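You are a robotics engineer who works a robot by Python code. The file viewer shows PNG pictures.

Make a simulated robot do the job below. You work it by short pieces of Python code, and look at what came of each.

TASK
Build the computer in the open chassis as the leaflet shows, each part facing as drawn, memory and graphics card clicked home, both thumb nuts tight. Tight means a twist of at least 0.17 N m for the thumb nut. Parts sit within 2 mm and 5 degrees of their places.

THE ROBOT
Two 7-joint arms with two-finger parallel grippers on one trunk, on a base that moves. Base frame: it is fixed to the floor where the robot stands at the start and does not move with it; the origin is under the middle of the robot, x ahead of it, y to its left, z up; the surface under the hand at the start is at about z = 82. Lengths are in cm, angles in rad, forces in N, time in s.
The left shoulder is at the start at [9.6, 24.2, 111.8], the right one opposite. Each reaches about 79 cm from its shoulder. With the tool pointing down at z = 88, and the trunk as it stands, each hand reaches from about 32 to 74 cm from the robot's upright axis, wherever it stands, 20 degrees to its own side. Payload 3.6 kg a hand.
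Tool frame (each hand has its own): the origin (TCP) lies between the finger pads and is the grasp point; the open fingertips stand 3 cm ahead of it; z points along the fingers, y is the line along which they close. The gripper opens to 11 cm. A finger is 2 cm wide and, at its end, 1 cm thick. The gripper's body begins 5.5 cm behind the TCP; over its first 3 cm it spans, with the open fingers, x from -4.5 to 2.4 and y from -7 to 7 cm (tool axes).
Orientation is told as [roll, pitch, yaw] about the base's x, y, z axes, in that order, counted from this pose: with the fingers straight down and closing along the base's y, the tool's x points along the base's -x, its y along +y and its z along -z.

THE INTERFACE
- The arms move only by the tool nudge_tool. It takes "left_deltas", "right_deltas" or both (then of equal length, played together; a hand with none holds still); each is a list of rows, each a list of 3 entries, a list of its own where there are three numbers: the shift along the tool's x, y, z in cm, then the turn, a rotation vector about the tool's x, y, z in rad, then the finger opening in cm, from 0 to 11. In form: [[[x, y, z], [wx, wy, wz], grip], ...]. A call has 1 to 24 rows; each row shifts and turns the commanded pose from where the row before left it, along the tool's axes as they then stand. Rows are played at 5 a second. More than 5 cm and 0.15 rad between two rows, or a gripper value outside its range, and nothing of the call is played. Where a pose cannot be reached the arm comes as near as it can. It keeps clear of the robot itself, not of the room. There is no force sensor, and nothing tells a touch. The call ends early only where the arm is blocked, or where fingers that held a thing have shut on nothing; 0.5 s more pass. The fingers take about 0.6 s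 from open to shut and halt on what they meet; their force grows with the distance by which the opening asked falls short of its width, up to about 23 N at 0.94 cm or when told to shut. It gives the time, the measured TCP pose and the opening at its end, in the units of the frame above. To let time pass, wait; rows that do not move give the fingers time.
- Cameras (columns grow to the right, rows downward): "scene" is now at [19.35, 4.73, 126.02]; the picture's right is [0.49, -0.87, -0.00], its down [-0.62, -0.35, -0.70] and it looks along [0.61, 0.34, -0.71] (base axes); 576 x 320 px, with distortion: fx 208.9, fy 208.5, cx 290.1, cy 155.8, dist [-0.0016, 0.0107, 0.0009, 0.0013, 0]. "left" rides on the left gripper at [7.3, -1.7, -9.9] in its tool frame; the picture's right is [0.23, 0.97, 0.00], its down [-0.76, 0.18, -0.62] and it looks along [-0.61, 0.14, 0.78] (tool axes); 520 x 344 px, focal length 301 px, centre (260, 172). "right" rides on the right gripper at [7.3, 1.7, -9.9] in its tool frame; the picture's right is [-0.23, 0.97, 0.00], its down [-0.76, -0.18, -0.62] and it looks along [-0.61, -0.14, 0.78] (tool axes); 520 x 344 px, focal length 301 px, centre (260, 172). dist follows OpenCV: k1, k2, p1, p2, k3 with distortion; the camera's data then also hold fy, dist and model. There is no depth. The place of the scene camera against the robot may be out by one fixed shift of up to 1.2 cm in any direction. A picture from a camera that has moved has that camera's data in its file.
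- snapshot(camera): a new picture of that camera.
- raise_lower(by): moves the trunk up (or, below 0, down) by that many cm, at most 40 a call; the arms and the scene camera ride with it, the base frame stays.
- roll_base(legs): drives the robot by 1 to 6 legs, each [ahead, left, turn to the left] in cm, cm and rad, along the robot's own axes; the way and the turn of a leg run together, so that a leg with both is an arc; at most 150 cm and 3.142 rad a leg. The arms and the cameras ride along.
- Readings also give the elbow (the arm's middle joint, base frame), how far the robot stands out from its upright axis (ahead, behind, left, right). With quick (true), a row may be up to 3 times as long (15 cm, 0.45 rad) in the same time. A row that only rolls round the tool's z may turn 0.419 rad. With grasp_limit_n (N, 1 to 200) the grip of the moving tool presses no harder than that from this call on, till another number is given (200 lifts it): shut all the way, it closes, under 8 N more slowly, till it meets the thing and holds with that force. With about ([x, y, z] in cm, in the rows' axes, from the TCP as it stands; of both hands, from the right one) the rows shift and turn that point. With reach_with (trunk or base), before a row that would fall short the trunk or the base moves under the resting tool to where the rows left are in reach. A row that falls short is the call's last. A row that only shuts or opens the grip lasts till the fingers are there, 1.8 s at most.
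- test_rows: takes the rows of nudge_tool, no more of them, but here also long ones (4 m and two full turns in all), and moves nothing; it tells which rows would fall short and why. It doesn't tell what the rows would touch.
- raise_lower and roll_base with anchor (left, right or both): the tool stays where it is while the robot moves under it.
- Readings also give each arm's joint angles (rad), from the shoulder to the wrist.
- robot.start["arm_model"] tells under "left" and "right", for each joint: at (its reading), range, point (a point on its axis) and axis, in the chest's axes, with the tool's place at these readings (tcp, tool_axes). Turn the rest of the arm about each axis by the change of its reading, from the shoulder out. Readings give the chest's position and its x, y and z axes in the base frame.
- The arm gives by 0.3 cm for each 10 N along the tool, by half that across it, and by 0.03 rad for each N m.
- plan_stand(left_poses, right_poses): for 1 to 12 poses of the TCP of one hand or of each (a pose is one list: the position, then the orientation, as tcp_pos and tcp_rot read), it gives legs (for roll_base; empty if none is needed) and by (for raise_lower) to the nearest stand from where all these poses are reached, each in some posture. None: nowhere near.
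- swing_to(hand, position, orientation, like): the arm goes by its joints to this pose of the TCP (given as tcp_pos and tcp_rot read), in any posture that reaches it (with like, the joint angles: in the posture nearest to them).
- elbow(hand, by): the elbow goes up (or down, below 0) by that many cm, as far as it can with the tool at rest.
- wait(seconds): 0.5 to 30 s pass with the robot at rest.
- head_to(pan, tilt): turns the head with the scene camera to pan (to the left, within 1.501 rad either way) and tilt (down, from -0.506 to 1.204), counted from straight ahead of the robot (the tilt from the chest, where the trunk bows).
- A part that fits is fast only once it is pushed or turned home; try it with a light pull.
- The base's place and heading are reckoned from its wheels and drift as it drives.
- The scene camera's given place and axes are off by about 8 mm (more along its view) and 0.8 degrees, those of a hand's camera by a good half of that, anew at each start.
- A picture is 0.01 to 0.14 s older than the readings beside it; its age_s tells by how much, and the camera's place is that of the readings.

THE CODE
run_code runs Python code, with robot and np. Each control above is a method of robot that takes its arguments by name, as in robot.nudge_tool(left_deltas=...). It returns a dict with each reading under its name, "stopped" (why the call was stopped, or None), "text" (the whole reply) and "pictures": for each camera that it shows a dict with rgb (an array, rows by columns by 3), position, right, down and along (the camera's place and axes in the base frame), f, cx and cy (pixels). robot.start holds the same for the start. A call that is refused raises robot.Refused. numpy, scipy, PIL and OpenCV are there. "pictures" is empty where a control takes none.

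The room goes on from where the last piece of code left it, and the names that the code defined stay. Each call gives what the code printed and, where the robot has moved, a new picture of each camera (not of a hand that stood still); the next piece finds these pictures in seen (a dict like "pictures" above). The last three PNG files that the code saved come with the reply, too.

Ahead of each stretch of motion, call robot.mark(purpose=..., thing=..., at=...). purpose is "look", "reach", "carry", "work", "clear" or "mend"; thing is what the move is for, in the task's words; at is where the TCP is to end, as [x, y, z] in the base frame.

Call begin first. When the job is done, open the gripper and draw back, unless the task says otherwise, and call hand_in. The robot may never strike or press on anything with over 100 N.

Request:
begin()

```text
The code runs in /workdir/runs/start0.
time: 0.0
left_tcp_pos: [38.66, 30.55, 108.67]
left_tcp_rot: [0.0, -0.001, 0.002]
left_gripper_width: 10.99
left_joint angles: [2.32, 1.203, -1.609, 2.152, 2.861, -2.335, 1.871]
left_elbow: [21.45, 52.19, 118.84]
right_tcp_pos: [41.01, -4.39, 113.44]
right_tcp_rot: [0.0, 0.0, -0.002]
right_gripper_width: 11.0
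right_joint angles: [2.414, 0.36, -1.625, 1.777, -1.611, 1.979, -2.377]
right_elbow: [33.92, -32.59, 129.36]
trunk travel left (down, up): [-23.5, 52.8]
robot x, y, heading: [-0.06, 0.04, -0.001]
stands out: [46.9, 27.5, 58.8, 37.9]
chest position: [7.56, 0.01, 112.22]
chest axes: [[0.9773, 0.0, -0.212], [0.0, 1.0, -0.0001], [0.212, 0.0001, 0.9773]]
head pan, tilt: [0.506, 0.791]
at 0 s; pictures: scene, right, left
```

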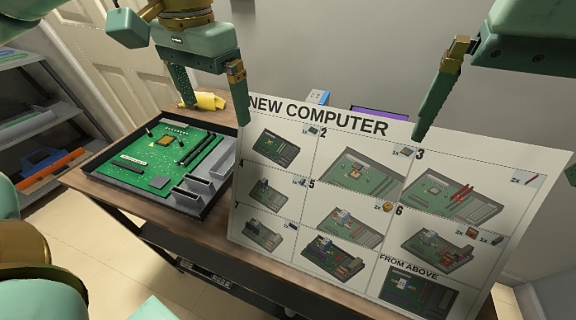

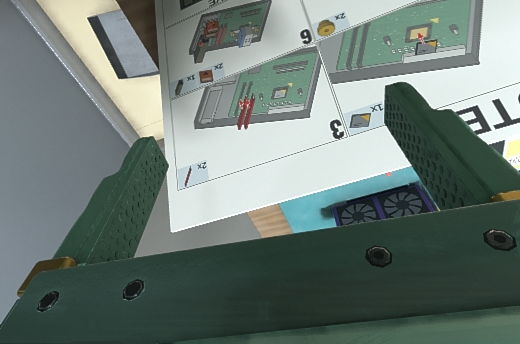

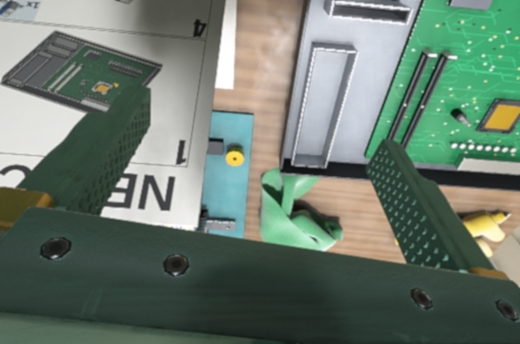

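```python
from PIL import Image
import cv2, json
print(robot.start.keys())
print(robot.start['text'])
P=robot.start['pictures']
for k,v in P.items():
    print(k,{a:(b if a!='rgb' else b.shape) for a,b in v.items()})
def save(p,name,s=3,box=None):
    im=Image.fromarray(np.asarray(p['rgb'] if isinstance(p,dict) else p).astype(np.uint8))
    if box: im=im.crop(box)
    im=im.resize((int(im.width*s),int(im.height*s)),Image.LANCZOS); im.save(name)
save(P['scene'],'a.png',4,(220,80,576,320))
save(P['right'],'b.png',3)
save(P['left'],'c.png',3)
print(robot.start['arm_model'])
```

```text
dict_keys(['stopped', 'text', 'time', 'left_tcp_pos', 'left_tcp_rot', 'left_gripper_width', 'left_joint angles', 'left_elbow', 'right_tcp_pos', 'right_tcp_rot', 'right_gripper_width', 'right_joint angles', 'right_elbow', 'trunk travel left (down, up)', 'robot x, y, heading', 'stands out', 'chest position', 'chest axes', 'head pan, tilt', 'pictures', 'arm_model'])
time: 0.0
left_tcp_pos: [38.66, 30.55, 108.67]
left_tcp_rot: [0.0, -0.001, 0.002]
left_gripper_width: 10.99
left_joint angles: [2.32, 1.203, -1.609, 2.152, 2.861, -2.335, 1.871]
left_elbow: [21.45, 52.19, 118.84]
right_tcp_pos: [41.01, -4.39, 113.44]
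right_tcp_rot: [0.0, 0.0, -0.002]
right_gripper_width: 11.0
right_joint angles: [2.414, 0.36, -1.625, 1.777, -1.611, 1.979, -2.377]
right_elbow: [33.92, -32.59, 129.36]
trunk travel left (down, up): [-23.5, 52.8]
robot x, y, heading: [-0.06, 0.04, -0.001]
stands out: [46.9, 27.5, 58.8, 37.9]
chest position: [7.56, 0.01, 112.22]
chest axes: [[0.9773, 0.0, -0.212], [0.0, 1.0, -0.0001], [0.212, 0.0001, 0.9773]]
head pan, tilt: [0.506, 0.791]
scene {'position': array([ 19.35,   4.73, 126.02]), 'right': array([ 4.855e-01, -8.743e-01, -1.000e-04]), 'down': array([-0.6217, -0.3451, -0.7032]), 'along': array([ 0.6147,  0.3415, -0.711 ]), 'f': 208.9, 'cx': 290.1, 'cy': 155.8, 'fy': 208.5, 'dist': array([-0.0016,  0.0107,  0.0009,  0.0013,  0.    ]), 'model': 'radial', 'age_s': 0.026, 'rgb': (320, 576, 3)}
right {'position': array([ 33.69,  -2.66, 123.41]), 'right': array([ 0.2262,  0.9741, -0.0016]), 'down': array([ 0.7627, -0.1761,  0.6223]), 'along': array([ 0.6059, -0.1419, -0.7828]), 'f': 301.4, 'cx': 260.0, 'cy': 172.0, 'age_s': 0.048, 'rgb': (344, 520, 3)}
left {'position': array([ 31.25,  28.85, 118.81]), 'right': array([-0.2277,  0.9737, -0.0015]), 'down': array([0.7615, 0.179 , 0.6229]), 'along': array([ 0.6068,  0.1406, -0.7822]), 'f': 301.4, 'cx': 260.0, 'cy': 172.0, 'age_s': 0.015, 'rgb': (344, 520, 3)}
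{'left': {'at': [2.31937, 1.20201, -1.60867, 2.15129, 2.8599, -2.33543, 1.87082], 'range': [[-1.15192, 2.96706], [-0.40143, 2.56563], [-2.56563, 2.56563], [0.03491, 2.51327], [-2.86234, 2.86234], [-2.86234, 2.86234], [-3.00197, 3.00197]], 'point': [[1.93, 17.35, 0.02], [1.93, 24.16, 0.02], [4.4, 32.89, 2.32], [12.23, 52.21, 9.45], [18.13, 46.41, 14.46], [26.9, 30.5, 21.76], [28.07, 30.5, 16.38]], 'axis': [[0.0, -1.0, -0.0001], [-0.681, -0.0001, 0.7323], [-0.2639, -0.9328, -0.2456], [0.6546, 0.0138, -0.7559], [-0.4476, 0.8128, -0.3728], [-0.915, 0.2549, 0.3127], [-0.2126, 0.0003, 0.9771]], 'slides': [False, False, False, False, False, False, False], 'tcp': [30.94, 30.49, 3.19], 'tool_axes': [[-0.9772, -0.0014, -0.2126], [-0.0013, 1.0, -0.0006], [0.2126, -0.0003, -0.9771]]}, 'right': {'at': [2.41362, 0.35901, -1.62473, 1.77605, -1.61042, 1.97868, -2.37661], 'range': [[-1.15192, 2.96706], [-0.40143, 2.56563], [-2.56563, 2.56563], [0.03491, 2.51327], [-2.86234, 2.86234], [-2.86234, 2.86234], [-3.00197, 3.00197]], 'point': [[1.93, -17.38, 0.01], [1.93, -24.19, 0.01], [7.76, -27.47, 6.56], [22.16, -32.42, 22.49], [25.39, -23.77, 25.35], [28.15, -4.45, 26.9], [29.32, -4.45, 21.52]], 'axis': [[0.0, -1.0, -0.0001], [0.7469, 0.0001, -0.6649], [0.6226, -0.3513, 0.6992], [-0.7332, 0.0504, 0.6781], [0.1409, 0.9869, 0.079], [-0.48, 0.6247, -0.6159], [0.212, 0.0, -0.9773]], 'slides': [False, False, False, False, False, False, False], 'tcp': [32.18, -4.45, 8.33], 'tool_axes': [[-0.9773, -0.0001, -0.212], [-0.0001, 1.0, 0.0], [0.212, 0.0, -0.9773]]}}
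at 0 s; pictures: a.png, b.png, c.png
```

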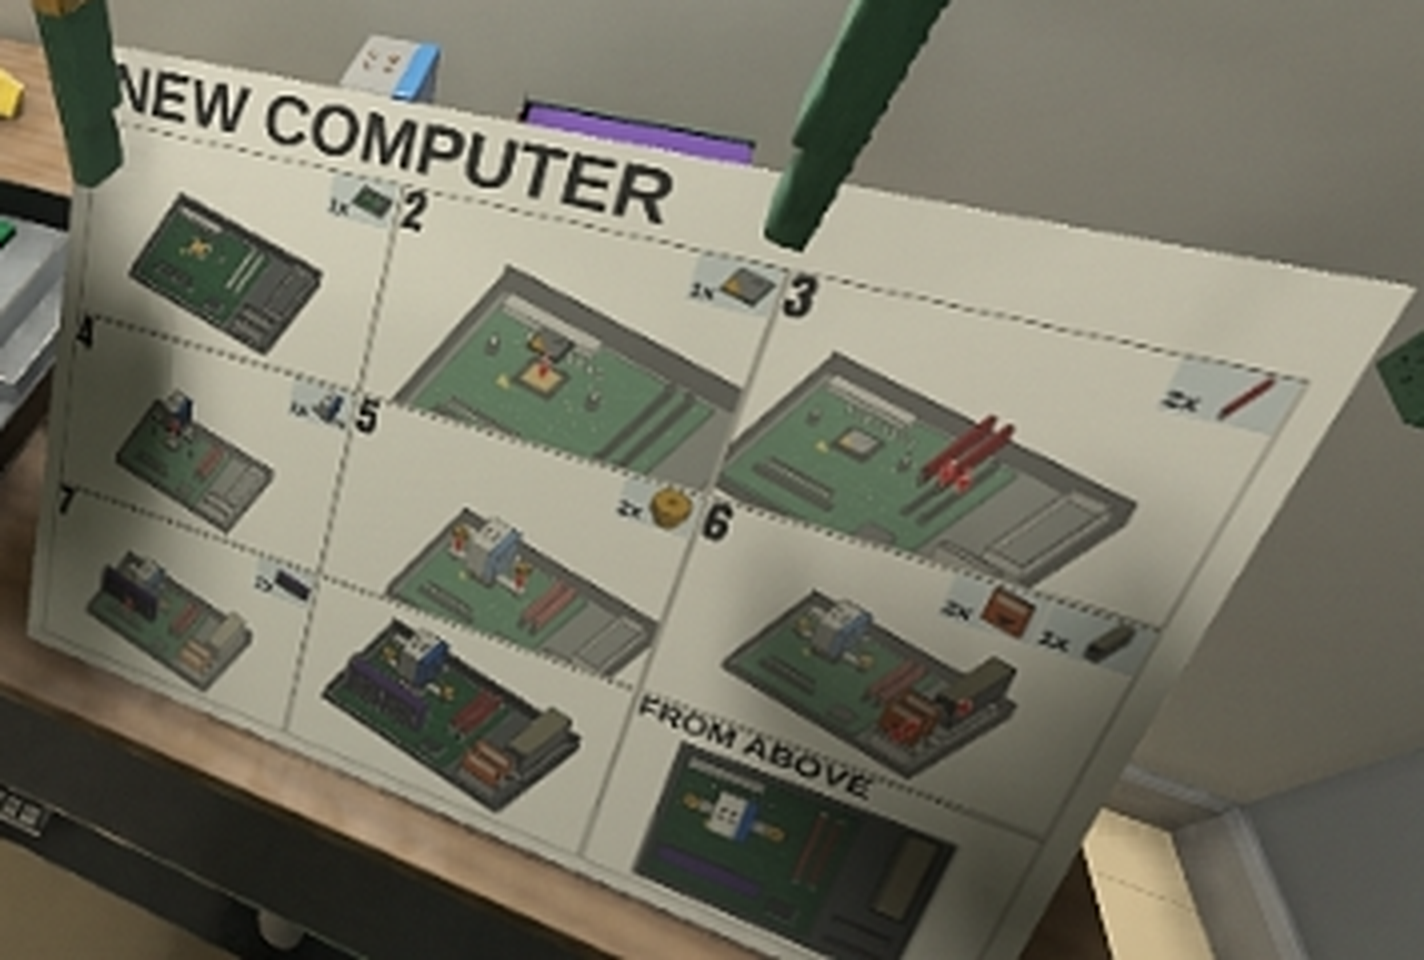

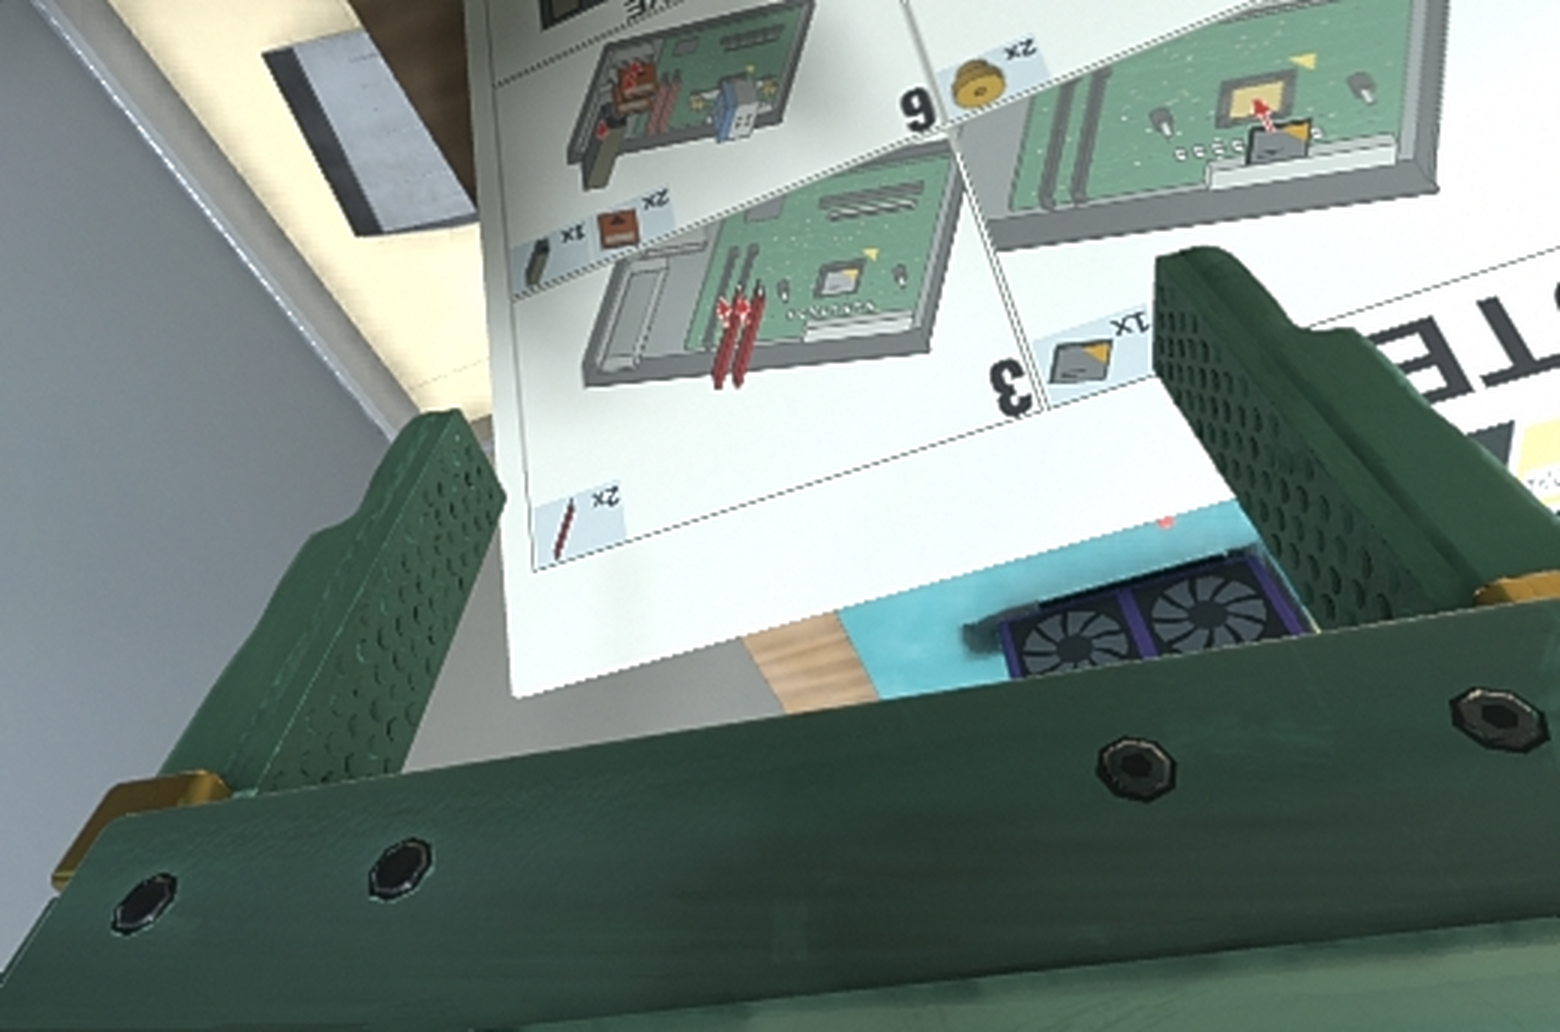

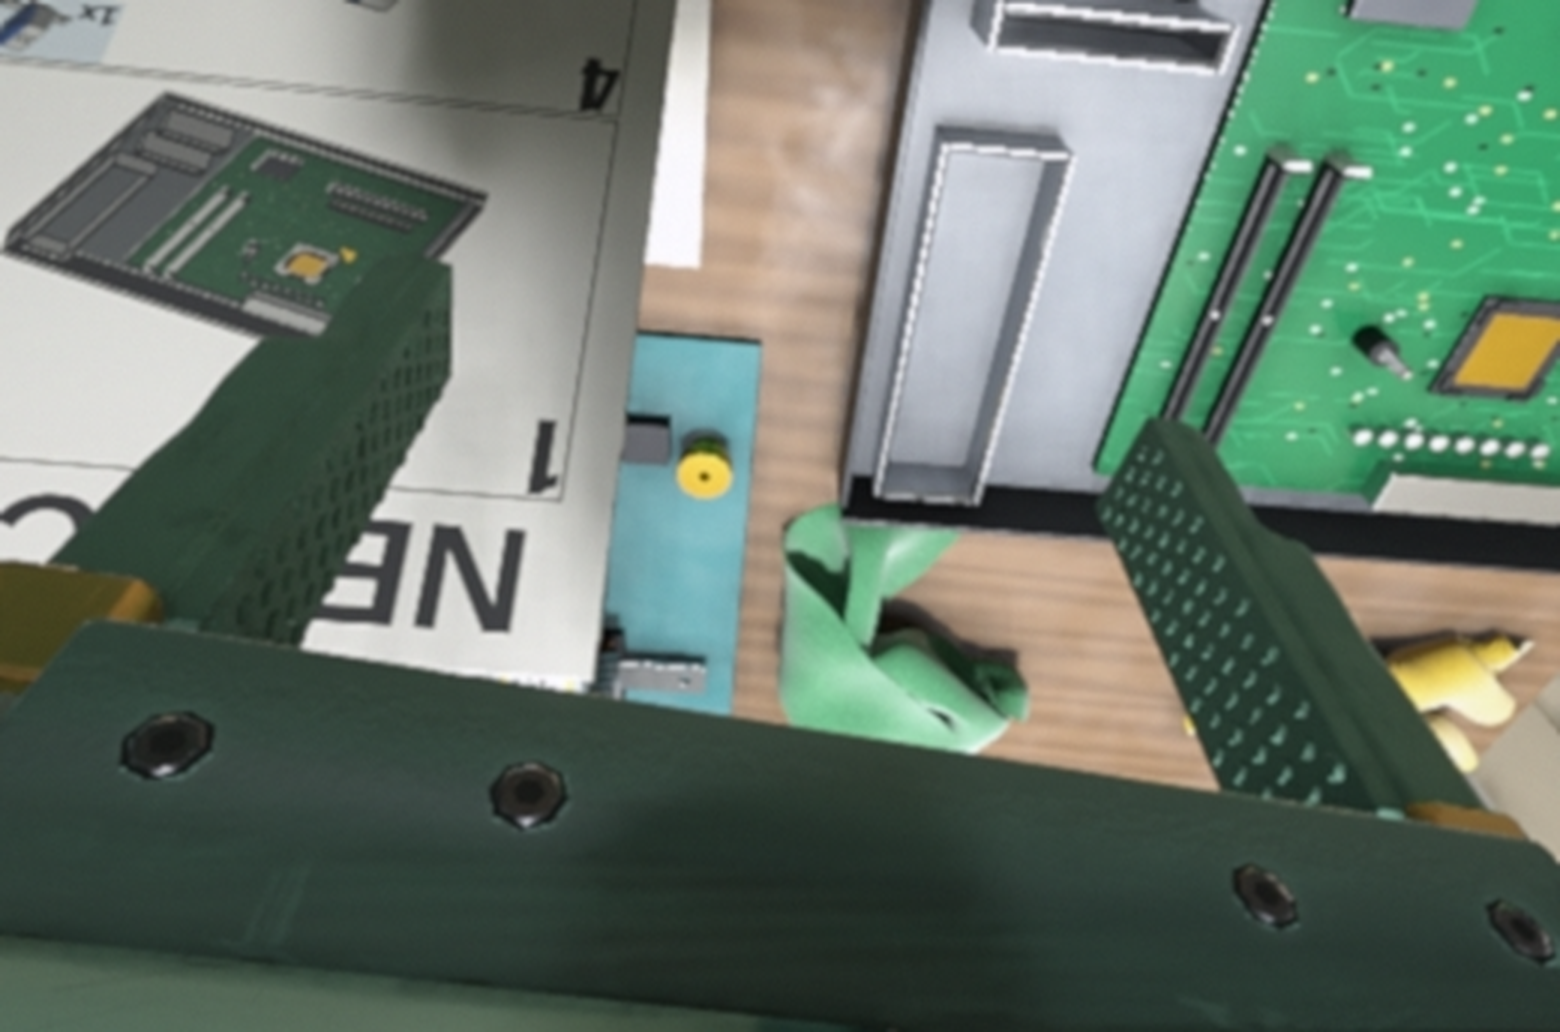

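```python
np.set_printoptions(precision=3,suppress=True,linewidth=150)
def ray(p,u,v):
    if 'dist' in p:
        K=np.array([[p['f'],0,p['cx']],[0,p['fy'],p['cy']],[0,0,1]])
        x,y=cv2.undistortPoints(np.array([[[u,v]]],float),K,np.array(p['dist'],float))[0,0]
    else:
        x=(u-p['cx'])/p['f']; y=(v-p['cy'])/p['f']
    d=np.array(p['along'])+x*np.array(p['right'])+y*np.array(p['down'])
    return np.array(p['position'],float),d/np.linalg.norm(d)
def onz(p,u,v,z):
    o,d=ray(p,u,v); return o+d*(z-o[2])/d[2]
def tri(*obs):
    A=np.zeros((3,3));b=np.zeros(3);rs=[]
    for p,u,v in obs:
        o,d=ray(p,u,v); M=np.eye(3)-np.outer(d,d);A+=M;b+=M@o;rs.append((o,M))
    X=np.linalg.solve(A,b)
    return X,[round(float(np.linalg.norm(M@(X-o))),2) for o,M in rs]
def proj(p,X):
    X=np.atleast_2d(np.array(X,float))-np.array(p['position'])
    c=np.stack([X@p['right'],X@p['down'],X@p['along']],1)
    x=c[:,0]/c[:,2];y=c[:,1]/c[:,2]
    if 'dist' in p:
        k1,k2,p1,p2,k3=p['dist'];r2=x*x+y*y;g=1+k1*r2+k2*r2**2+k3*r2**3
        x,y=x*g+2*p1*x*y+p2*(r2+2*x*x),y*g+p1*(r2+2*y*y)+2*p2*x*y
    return np.stack([p['f']*x+p['cx'],p.get('fy',p['f'])*y+p['cy']],1)
S0,R0,L0=P['scene'],P['right'],P['left']
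print('TR',tri((S0,574,151.5),(R0,171,232)))
print('TL',tri((S0,246,91),(L0,198,227)))
print('BL',onz(S0,227,238,82))
for n,(u,v) in dict(ch_far_right=(281,172),nut=(234.5,159),matc=(253,113),cloth=(300,220)).items(): print(n,onz(L0,u,v,82),onz(L0,u,v,85))
for n,(u,v) in dict(a=(82,168),b=(201,221),c=(162,111),tab=(59,179),tab2=(390,320)).items(): print(n,onz(S0,u,v,82),onz(S0,u,v,85))
for n,(u,v) in dict(mat=(279,203),tab=(248,212),gpu=(380,210)).items(): print(n,onz(R0,u,v,82),onz(R0,u,v,88))
save(S0,'a.png',6,(50,70,280,250))
```

```text
TR (array([ 46.069, -11.573, 111.422]), [0.49, 0.49])
TL (array([ 45.326,  28.333, 107.44 ]), [0.38, 0.38])
BL [29.286 25.665 82.   ]
ch_far_right [59.055 38.658 82.   ] [56.789 37.859 85.   ]
nut [58.244 31.148 82.   ] [56.044 30.961 85.   ]
matc [50.102 32.227 82.   ] [48.565 31.952 85.   ]
cloth [68.85  44.924 82.   ] [65.785 43.614 85.   ]
a [25.087 74.368 82.   ] [24.696 69.622 85.   ]
b [29.43  33.436 82.   ] [28.743 31.48  85.   ]
c [54.79  79.703 82.   ] [52.375 74.593 85.   ]
tab [20.189 75.262 82.   ] [20.132 70.456 85.   ]
tab2 [31.912 -7.196 82.   ] [31.056 -6.383 85.   ]
mat [73.931 -8.34  82.   ] [68.101 -7.517 88.   ]
tab [ 74.98  -14.729  82.   ] [ 68.997 -12.98   88.   ]
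gpu [80.219 10.482 82.   ] [73.477  8.578 88.   ]
at 0 s; pictures: a.png
```

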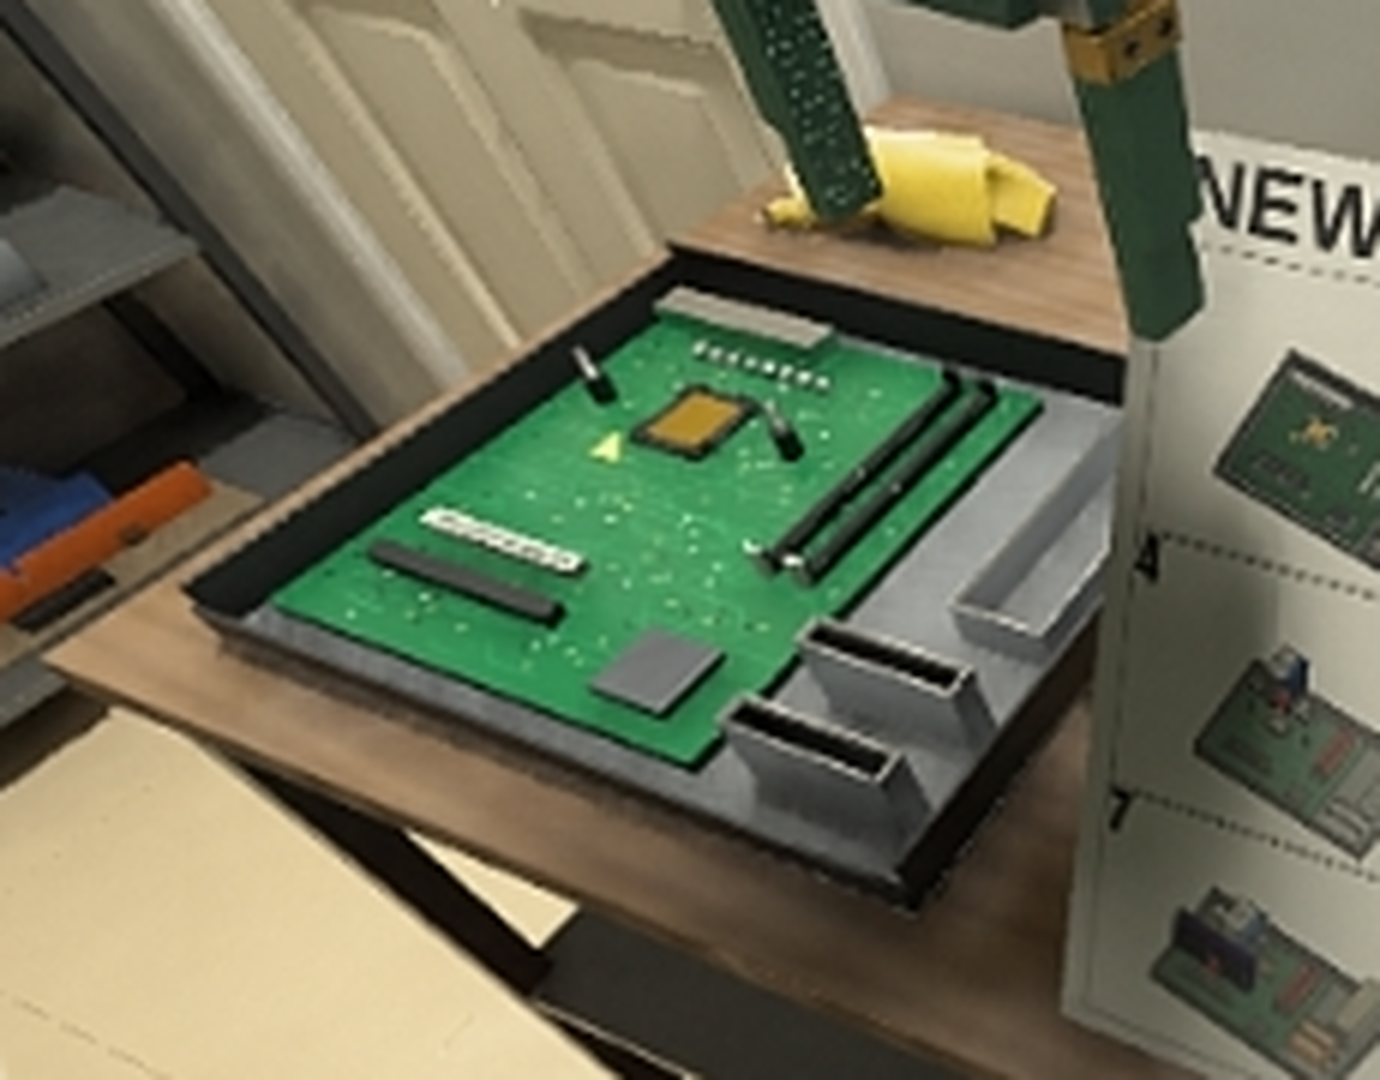

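```python
def snap(cam,n=1):
    ps=[robot.snapshot(camera=cam)['pictures'][cam] for _ in range(n)]
    p=dict(ps[-1]); p['rgb']=np.mean([q['rgb'].astype(float) for q in ps],0)
    return p
S0=snap('scene',6);R0=snap('right',4);L0=snap('left',4)
for z in (105,106,107,108,109):
    print(z,onz(L0,198,227,z),onz(R0,171,232,z),onz(S0,574,151.5,z),onz(S0,250,92,z),onz(R0,410,167,z))
print('bottom',onz(S0,227,238,82),onz(S0,420,319,82))
print('chassis far',onz(L0,281,173,86),onz(L0,519,190,86))
src=np.float32([[241,90],[574,151.5],[477,320],[227,238]])
save(S0,'a.png',7,(370,190,530,320))
save(S0,'b.png',7,(230,165,390,295))
save(R0['rgb'][::-1,::-1],'c.png',6,(230,205,380,344))
```

```text
105 [ 47.63   28.291 105.   ] [ 53.008 -15.65  105.   ] [ 57.584 -19.428 105.   ] [ 49.548  30.837 105.   ] [ 50.057   5.359 105.   ]
106 [ 46.444  28.332 106.   ] [ 51.959 -14.944 106.   ] [ 55.765 -18.279 106.   ] [ 48.111  29.595 106.   ] [ 49.168   4.923 106.   ]
107 [ 45.258  28.372 107.   ] [ 50.91  -14.239 107.   ] [ 53.946 -17.13  107.   ] [ 46.675  28.353 107.   ] [ 48.279   4.488 107.   ]
108 [ 44.072  28.413 108.   ] [ 49.86  -13.533 108.   ] [ 52.127 -15.98  108.   ] [ 45.238  27.111 108.   ] [ 47.39    4.052 108.   ]
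109 [ 42.886  28.453 109.   ] [ 48.811 -12.828 109.   ] [ 50.308 -14.831 109.   ] [ 43.801  25.869 109.   ] [ 46.501   3.617 109.   ]
bottom [29.286 25.665 82.   ] [ 34.508 -11.466  82.   ]
chassis far [56.206 37.64  86.   ] [51.325 72.287 86.   ]
at 0 s; pictures: a.png, b.png, c.png
```

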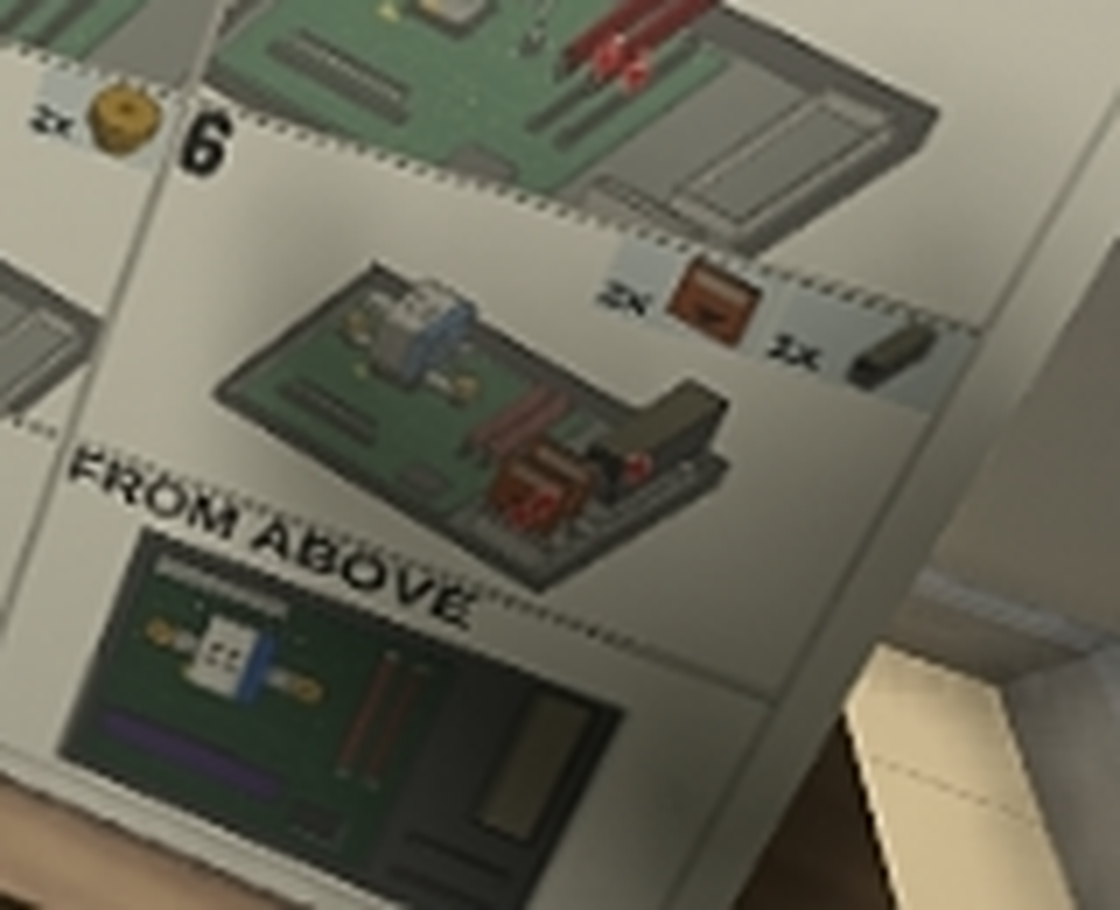

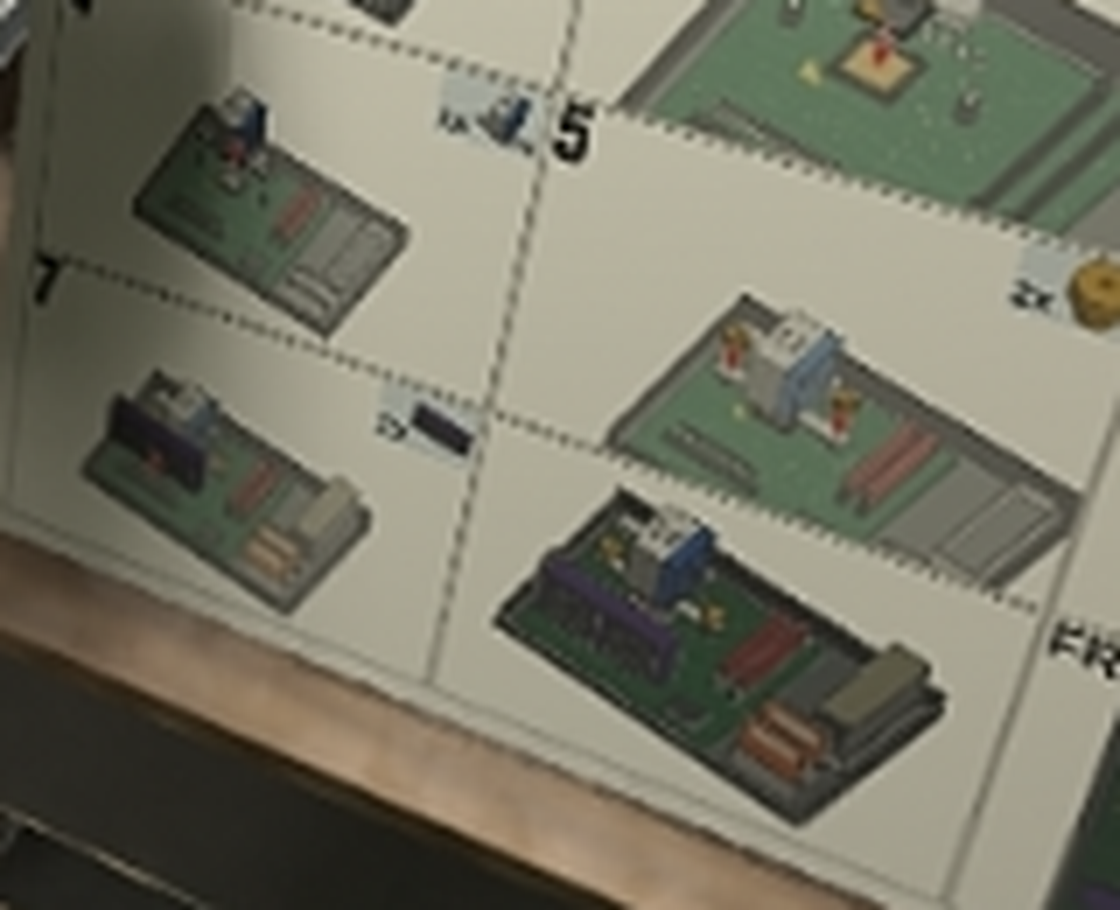

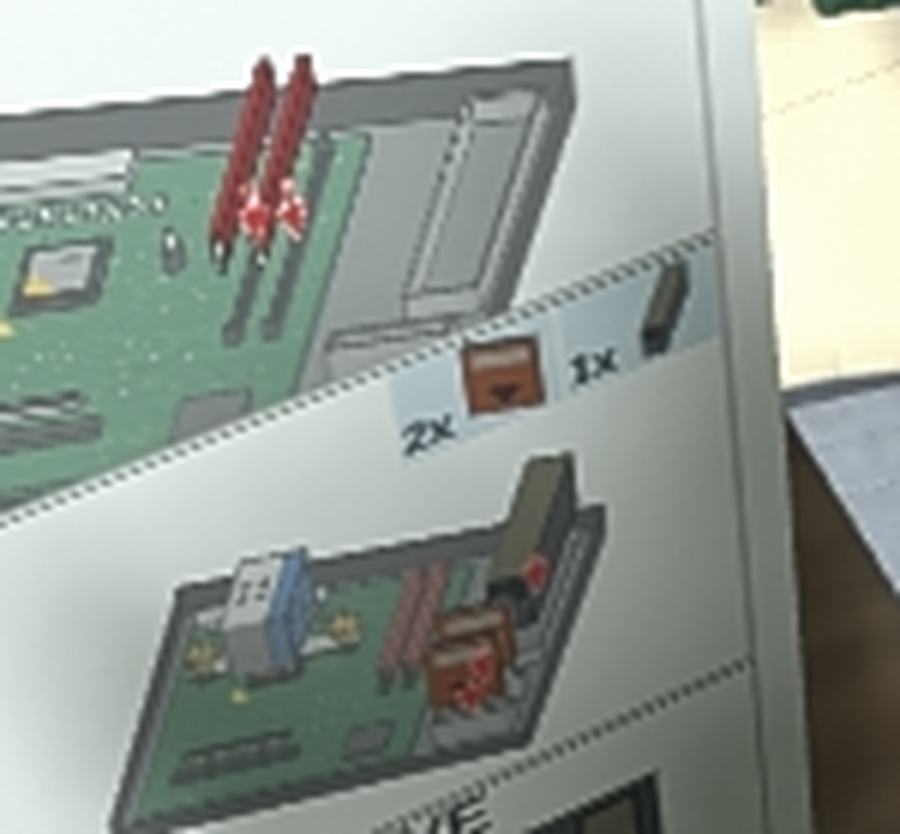

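```python
Y=0.135
poses=[[70,8,92,0,0,Y],[66,27,90,0,0,Y],[55,5,87,0,0,Y],[45,62,87,0,0,Y],[44,69,89,0,0,Y],[32,58,94,0,0,Y+1.57],[30,37,91,0,0,Y+1.57],[48,40,89,0,0,Y]]
print(robot.plan_stand(left_poses=poses)['text'])
print(robot.plan_stand(right_poses=poses)['text'])
print(robot.plan_stand(left_poses=poses+[[55,10,118,0,0,Y]])['text'])
print(robot.test_rows(left_deltas=[[[-31,-22,16],[0,0,0],11]])['text'])
```

```text
legs: [[0.0, 7.5, 0.0], [0.0, 0.0, -0.524]]
by: -20.0
legs: [[0.0, 15.0, 0.0], [0.0, 0.0, 1.047]]
by: -20.0
legs: [[0.0, 15.0, 0.0], [0.0, 0.0, -1.047]]
by: 20.0
left hand would fall short: row 1 (row 1: the arm is stretched; short by 2.0 cm and 0.0 rad; the last pose is in reach with the trunk moved by -5.0 cm; with reach_with the robot looks for a place from which the rows are in reach)
at 0 s; pictures: scene
```

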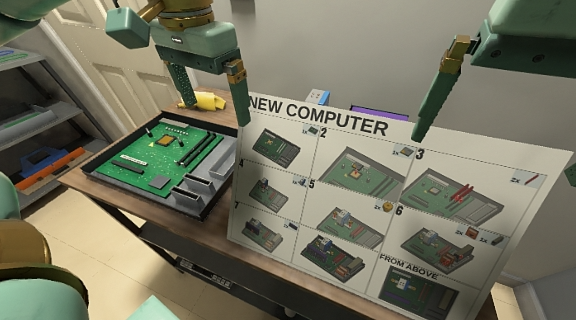

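```python
from scipy.spatial.transform import Rotation as Rot
from scipy.optimize import least_squares
AM=robot.start['arm_model']
RT0=np.diag([-1.,1,-1])
def Rrpy(r): return Rot.from_euler('xyz',r).as_matrix()@RT0
def rpyR(R): return Rot.from_matrix(R@RT0).as_euler('xyz')
st=dict(robot.start)
def chest(s=None):
    s=s or st
    return np.array(s['chest position'],float),np.array(s['chest axes'],float).T
def rod(a,t):
    K=np.array([[0,-a[2],a[1]],[a[2],0,-a[0]],[-a[1],a[0],0]]);return np.eye(3)+np.sin(t)*K+(1-np.cos(t))*K@K
def fk(h,q,ch=None):
    m=AM[h];c,C=ch or chest()
    R=np.eye(3);t=np.zeros(3);pts=[]
    for i in range(7):
        p=np.array(m['point'][i]);a=np.array(m['axis'][i]);a=a/np.linalg.norm(a)
        pts.append(R@p+t)
        Ri=rod(a,q[i]-m['at'][i]);t=R@(p-Ri@p)+t;R=R@Ri
    tcp=R@np.array(m['tcp'])+t;Rt=R@np.array(m['tool_axes']).T
    return C@tcp+c,C@Rt,np.array(pts)@C.T+c
for h in('left','right'):
    p,R,pts=fk(h,st[h+'_joint angles']);print(p,rpyR(R));print(pts)
def ik(h,p,R,q0,ch=None,ez=None,w=0.02):
    rg=np.array(AM[h]['range']);q0=np.clip(q0,rg[:,0]+1e-3,rg[:,1]-1e-3)
    def f(q):
        a,B,pts=fk(h,q,ch)
        r=[a-p,20*Rot.from_matrix(B@R.T).as_rotvec(),w*(q-q0)]
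        if ez is not None:r.append([0.02*(pts[3,2]-ez)])
        return np.concatenate(r)
    s=least_squares(f,q0,bounds=(rg[:,0],rg[:,1]))
    return s.x,np.linalg.norm(s.fun[:6])
LT=np.array([[45.3,28.4,107],[51.2,-14.5,107]]);LB=np.array([[29.3,26,82],[35,-17,82]])
LP=np.array([(LT[0]*(1-a)+LT[1]*a)*b+(LB[0]*(1-a)+LB[1]*a)*(1-b) for a in np.linspace(0,1,44) for b in np.linspace(0,1,31)])
def segd(a,b,Q=LP):
    d=b-a;t=np.clip((Q-a)@d/(d@d),0,1);return np.linalg.norm(Q-a-t[:,None]*d,axis=1).min()
def clear(h,q,ch=None):
    p,R,pts=fk(h,q,ch)
    cam=p+R@np.array([7.3,-1.7 if h=='left' else 1.7,-9.9])
    return dict(upper=round(segd(pts[1],pts[3]),1),fore=round(min(segd(pts[3],pts[4]),segd(pts[4],pts[5])),1),hand=round(segd(pts[5],p),1),cam=round(segd(cam,cam+1e-3),1))
q0=np.array(st['left_joint angles'])
c,C=chest()
for dz in(0,12):
  ch=(c+[0,0,dz],C)
  for tp in([56,28,86],[58,5,86],[68,10,92],[45,62,87],[30,37,91]):
    for q00 in(q0,np.array([2.4,0.8,-1.6,1.8,0,2.0,0])):
        q,e=ik('left',np.array(tp),Rrpy([0,0,-1.43]),q00,ch,ez=130+dz)
        print(dz,tp,q,round(e,2),fk('left',q,ch)[2][3],clear('left',q,ch))
```

```text
[ 38.436  30.501 108.774] [-0.001  0.     0.002]
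[[  9.45   17.36  111.829]
 [  9.45   24.17  111.828]
 [ 12.343  32.904 113.549]
 [ 21.488  52.235 118.85 ]
 [ 28.317  46.437 122.499]
 [ 38.438  30.531 127.779]
 [ 38.437  30.525 122.274]]
[ 40.778  -4.478 113.54 ] [-0.001 -0.001  0.   ]
[[  9.448 -17.37  111.822]
 [  9.448 -24.18  111.823]
 [ 16.53  -27.468 116.989]
 [ 33.972 -32.438 129.509]
 [ 37.736 -23.788 131.618]
 [ 40.765  -4.468 132.543]
 [ 40.771  -4.471 127.037]]
0 [56, 28, 86] [ 2.237  0.554 -2.566  1.538  2.378 -1.061 -0.544] 0.0 [ 35.121  39.248 121.602] {'upper': np.float64(20.8), 'fore': np.float64(7.0), 'hand': np.float64(10.7), 'cam': np.float64(14.5)}
0 [56, 28, 86] [ 2.237  0.554 -2.566  1.537 -1.334  1.061  2.027] 0.0 [ 35.121  39.247 121.604] {'upper': np.float64(20.8), 'fore': np.float64(7.0), 'hand': np.float64(10.7), 'cam': np.float64(14.5)}
0 [58, 5, 86] [ 2.161 -0.08  -2.566  1.213  2.768 -1.06  -0.395] 0.0 [ 39.15   20.111 120.957] {'upper': np.float64(15.7), 'fore': np.float64(6.1), 'hand': np.float64(9.6), 'cam': np.float64(12.5)}
0 [58, 5, 86] [ 2.161 -0.08  -2.566  1.213 -0.944  1.06   2.176] 0.0 [ 39.15   20.113 120.957] {'upper': np.float64(15.7), 'fore': np.float64(6.1), 'hand': np.float64(9.6), 'cam': np.float64(12.5)}
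0 [68, 10, 92] [ 1.738 -0.234 -0.124  0.064  0.742 -1.935 -0.561] 0.07 [ 39.816  16.586 113.339] {'upper': np.float64(9.5), 'fore': np.float64(4.0), 'hand': np.float64(19.9), 'cam': np.float64(18.9)}
0 [68, 10, 92] [ 1.903 -0.155 -2.566  0.32  -1.077  1.696  1.521] 0.06 [ 40.104  17.783 113.022] {'upper': np.float64(8.9), 'fore': np.float64(6.7), 'hand': np.float64(19.9), 'cam': np.float64(18.9)}
0 [45, 62, 87] [ 2.369  1.313 -2.566  1.24   2.275 -1.45  -1.209] 0.0 [ 18.715  53.931 115.032] {'upper': np.float64(31.5), 'fore': np.float64(33.0), 'hand': np.float64(33.6), 'cam': np.float64(41.4)}
0 [45, 62, 87] [ 2.369  1.313 -2.566  1.239 -1.701  1.45   1.098] 0.0 [ 18.714  53.931 115.034] {'upper': np.float64(31.5), 'fore': np.float64(33.0), 'hand': np.float64(33.6), 'cam': np.float64(41.4)}
0 [30, 37, 91] [ 0.165  2.224 -0.389  2.51   1.93  -0.938 -0.405] 0.0 [ 13.012  49.626 129.75 ] {'upper': np.float64(32.9), 'fore': np.float64(17.1), 'hand': np.float64(11.2), 'cam': np.float64(20.5)}
0 [30, 37, 91] [ 0.163  2.228 -0.389  2.509 -1.705  0.932  2.24 ] 0.0 [ 13.065  49.552 129.843] {'upper': np.float64(32.9), 'fore': np.float64(17.1), 'hand': np.float64(11.2), 'cam': np.float64(20.5)}
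12 [56, 28, 86] [ 1.933  0.481 -2.566  1.359  2.253 -0.847 -0.609] 0.01 [ 37.895  37.189 125.643] {'upper': np.float64(21.9), 'fore': np.float64(7.9), 'hand': np.float64(10.7), 'cam': np.float64(14.5)}
12 [56, 28, 86] [ 1.934  0.481 -2.566  1.359 -1.332  0.848  2.088] 0.01 [ 37.895  37.188 125.645] {'upper': np.float64(21.9), 'fore': np.float64(7.9), 'hand': np.float64(10.7), 'cam': np.float64(14.5)}
12 [58, 5, 86] [ 1.838 -0.109 -2.566  0.999  2.575 -0.964 -0.401] 0.01 [ 40.381  19.215 123.064] {'upper': np.float64(17.2), 'fore': np.float64(6.7), 'hand': np.float64(9.6), 'cam': np.float64(12.5)}
12 [58, 5, 86] [ 1.838 -0.109 -2.566  0.998 -1.078  0.964  2.229] 0.01 [ 40.381  19.215 123.065] {'upper': np.float64(17.2), 'fore': np.float64(6.7), 'hand': np.float64(9.6), 'cam': np.float64(12.5)}
12 [68, 10, 92] [ 1.581 -0.139 -1.732  0.196  2.121 -1.568 -0.625] 0.96 [ 39.23   16.99  117.236] {'upper': np.float64(12.7), 'fore': np.float64(8.7), 'hand': np.float64(18.9), 'cam': np.float64(18.0)}
12 [68, 10, 92] [ 1.608 -0.145 -2.007  0.199 -1.652  1.532  1.6  ] 0.96 [ 39.248  17.036 117.268] {'upper': np.float64(12.7), 'fore': np.float64(9.2), 'hand': np.float64(18.9), 'cam': np.float64(18.0)}
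12 [45, 62, 87] [ 1.91   1.143 -2.566  1.048  2.438 -1.023 -1.501] 0.01 [ 24.018  51.905 123.21 ] {'upper': np.float64(34.0), 'fore': np.float64(32.3), 'hand': np.float64(33.6), 'cam': np.float64(41.4)}
12 [45, 62, 87] [ 1.91   1.143 -2.566  1.047 -1.25   1.023  1.093] 0.01 [ 24.018  51.905 123.211] {'upper': np.float64(34.0), 'fore': np.float64(32.3), 'hand': np.float64(33.6), 'cam': np.float64(41.4)}
12 [30, 37, 91] [-0.645  2.566 -0.294  2.376  0.586 -0.29   0.656] 0.0 [ 30.718  41.871 138.534] {'upper': np.float64(35.1), 'fore': np.float64(17.1), 'hand': np.float64(11.2), 'cam': np.float64(20.5)}
12 [30, 37, 91] [-0.56   2.319 -0.22   2.376 -2.284  0.516  3.002] 0.0 [ 25.976  47.479 136.693] {'upper': np.float64(36.8), 'fore': np.float64(17.1), 'hand': np.float64(11.2), 'cam': np.float64(20.5)}
at 0 s; pictures: none, as the robot has not moved
```

```python
for z in(0,20,30,40,60,100): print(z,onz(S0,153,295,z),onz(S0,180,319,z),onz(S0,125,316,z))
print('wall',onz(R0,35,0,0),onz(R0,138,135,0),'box',onz(R0,88,18,0),onz(R0,119,78,0))
LOG=[]
def upd(r):
    global st
    st.update({k:v for k,v in r.items() if k not in('pictures','text')});LOG.append({k:v for k,v in r.items() if k!='pictures'});return r
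robot.mark(purpose='look',thing='parts behind the leaflet',at=[38.7,30.5,123.7])
r=upd(robot.raise_lower(by=15));print(r['text'])
```

```text
0 [ 7.082 77.971  0.   ] [ 7.04  58.077  0.   ] [-4.576 82.113  0.   ]
20 [ 9.029 66.347 20.   ] [ 8.994 49.61  20.   ] [-0.779 69.832 20.   ]
30 [10.002 60.535 30.   ] [ 9.97  45.377 30.   ] [ 1.12  63.692 30.   ]
40 [10.976 54.723 40.   ] [10.947 41.144 40.   ] [ 3.018 57.551 40.   ]
60 [12.923 43.1   60.   ] [12.901 32.678 60.   ] [ 6.816 45.27  60.   ]
100 [ 16.817  19.852 100.   ] [ 16.808  15.745 100.   ] [ 14.41   20.708 100.   ]
wall [ 33.884 -86.102   0.   ] [ 94.164 -76.627   0.   ] box [ 43.465 -70.86    0.   ] [ 66.841 -71.269   0.   ]
time: 2.4
left_tcp_pos: [38.69, 30.61, 123.66]
left_tcp_rot: [0.003, -0.003, 0.001]
left_gripper_width: 10.99
left_joint angles: [2.265, 1.103, -1.78, 1.991, 2.735, -2.208, 1.681]
left_elbow: [18.7, 50.71, 136.02]
right_tcp_pos: [41.11, -4.37, 128.28]
right_tcp_rot: [-0.002, 0.007, 0.0]
right_gripper_width: 11.0
right_joint angles: [2.283, 0.312, -1.717, 1.606, -1.618, 1.972, -2.527]
right_elbow: [29.94, -31.24, 144.51]
trunk travel left (down, up): [-38.5, 37.8]
robot x, y, heading: [-0.06, 0.04, -0.001]
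stands out: [46.9, 27.5, 57.7, 37.3]
chest position: [3.08, 0.1, 127.19]
chest axes: [[0.9965, 0.0, -0.0838], [0.0, 1.0, -0.0003], [0.0838, 0.0003, 0.9965]]
head pan, tilt: [0.506, 0.791]
at 2 s; pictures: scene, right, left
```

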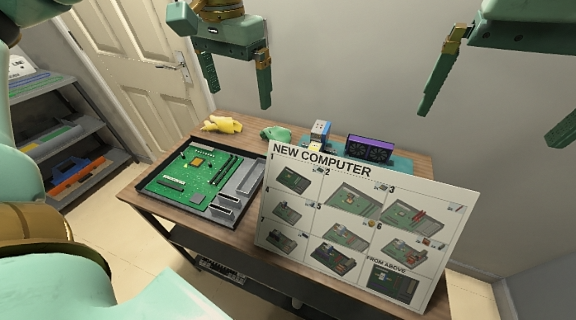

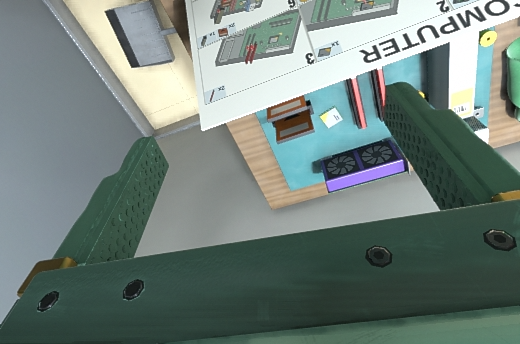

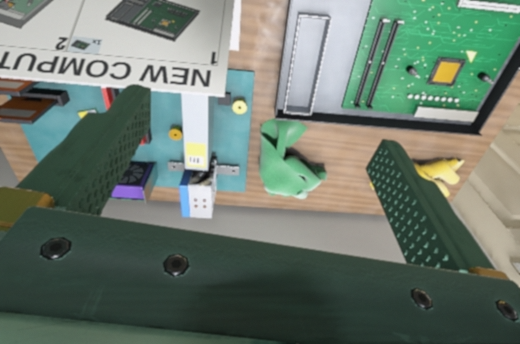

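```python
S1=snap('scene',6);R1=snap('right',6);L1=snap('left',6)
from PIL import ImageDraw
def zoom(p,name,box,s=6,pts=None,lines=None,grid=10,gain=1.0):
    a=np.clip(np.asarray(p['rgb'],float)*gain,0,255).astype(np.uint8)
    box=[int(b) for b in box]
    im=Image.fromarray(a).crop(box);im=im.resize((im.width*s,im.height*s),Image.BICUBIC)
    d=ImageDraw.Draw(im)
    T=lambda u,v:((u-box[0]+0.5)*s,(v-box[1]+0.5)*s)
    if grid:
        for u in range(-(-box[0]//grid)*grid,box[2],grid):
            x=T(u,0)[0];d.line([x,0,x,8],fill='red');d.text((x+2,8),str(u),fill='red');d.line([x,im.height-8,x,im.height],fill='red')
        for v in range(-(-box[1]//grid)*grid,box[3],grid):
            y=T(0,v)[1];d.line([0,y,8,y],fill='red');d.text((10,y-5),str(v),fill='red');d.line([im.width-8,y,im.width,y],fill='red')
    if pts is not None:
        for u,v in proj(p,pts):
            x,y=T(u,v);d.line([x-5,y,x+5,y],fill='magenta');d.line([x,y-5,x,y+5],fill='magenta')
    for L in lines or []:
        d.line([T(*w) for w in proj(p,L)],fill='magenta',width=1)
    im.save(name)
zoom(R1,'a.png',(240,10,520,220),5)
zoom(L1,'b.png',(0,60,280,230),5)
zoom(L1,'c.png',(260,0,520,150),5)
for n,(u,v) in dict(cpu=(331,118),gpu_a=(326,182),gpu_b=(406,160),d1=(295,135),d2=(288,112),ram1=(362,127),ram2=(384,120),matc=(291,190),tabc=(273,209),nut=(488,39)).items(): print(n,onz(R1,u,v,82.5),onz(R1,u,v,86),onz(R1,u,v,90))
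print(tri((L0,198,227),(L1,223,96)),tri((R0,171,232),(R1,202,131)),tri((L0,234.5,159),(L1,239,107),(R1,488,39)),tri((L0,253,113),(L1,254,71)))
for n,(u,v) in dict(tabFL=(116,195),tabBL=(217,110),tabBR=(431,156),tabF=(370,319),lBL=(254,244),lBR=(423,316)).items(): print(n,onz(S1,u,v,82))
print('wall',onz(S1,447,268,0),onz(S1,491,283,0),onz(S1,502,319,0))
```

```text
cpu [66.173  4.645 82.5  ] [64.147  4.19  86.   ] [61.831  3.67  90.   ]
gpu_a [83.296  1.969 82.5  ] [80.195  1.682 86.   ] [76.652  1.354 90.   ]
gpu_b [80.817 20.371 82.5  ] [77.872 18.929 86.   ] [74.507 17.282 90.   ]
d1 [68.525 -3.238 82.5  ] [66.351 -3.198 86.   ] [63.866 -3.153 90.   ]
d2 [62.814 -3.763 82.5  ] [60.998 -3.69  86.   ] [58.923 -3.608 90.   ]
ram1 [69.783 10.818 82.5  ] [67.531  9.976 86.   ] [64.956  9.013 90.   ]
ram2 [69.127 15.294 82.5  ] [66.916 14.171 86.   ] [64.388 12.888 90.   ]
matc [83.943 -6.709 82.5  ] [80.802 -6.452 86.   ] [77.213 -6.158 90.   ]
tabc [ 89.436 -12.391  82.5  ] [ 85.951 -11.778  86.   ] [ 81.968 -11.077  90.   ]
nut [56.894 32.636 82.5  ] [55.449 30.425 86.   ] [53.798 27.899 90.   ]
(array([ 43.209,  28.35 , 108.727]), [0.09, 0.09]) (array([ 49.512, -13.254, 108.352]), [0.04, 0.04]) (array([55.723, 30.859, 85.354]), [0.09, 0.07, 0.02]) (array([50.01 , 32.193, 82.184]), [0.02, 0.02])
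tabFL [20.078 75.341 82.   ]
tabBL [75.268 81.741 82.   ]
tabBR [ 91.638 -15.725  82.   ]
tabF [28.304 -7.399 82.   ]
lBL [29.164 25.107 82.   ]
lBR [ 34.725 -17.581  82.   ]
wall [ 97.168 -59.281   0.   ] [100.765 -81.273   0.   ] [ 83.643 -83.969   0.   ]
at 2 s; pictures: a.png, b.png, c.png
```

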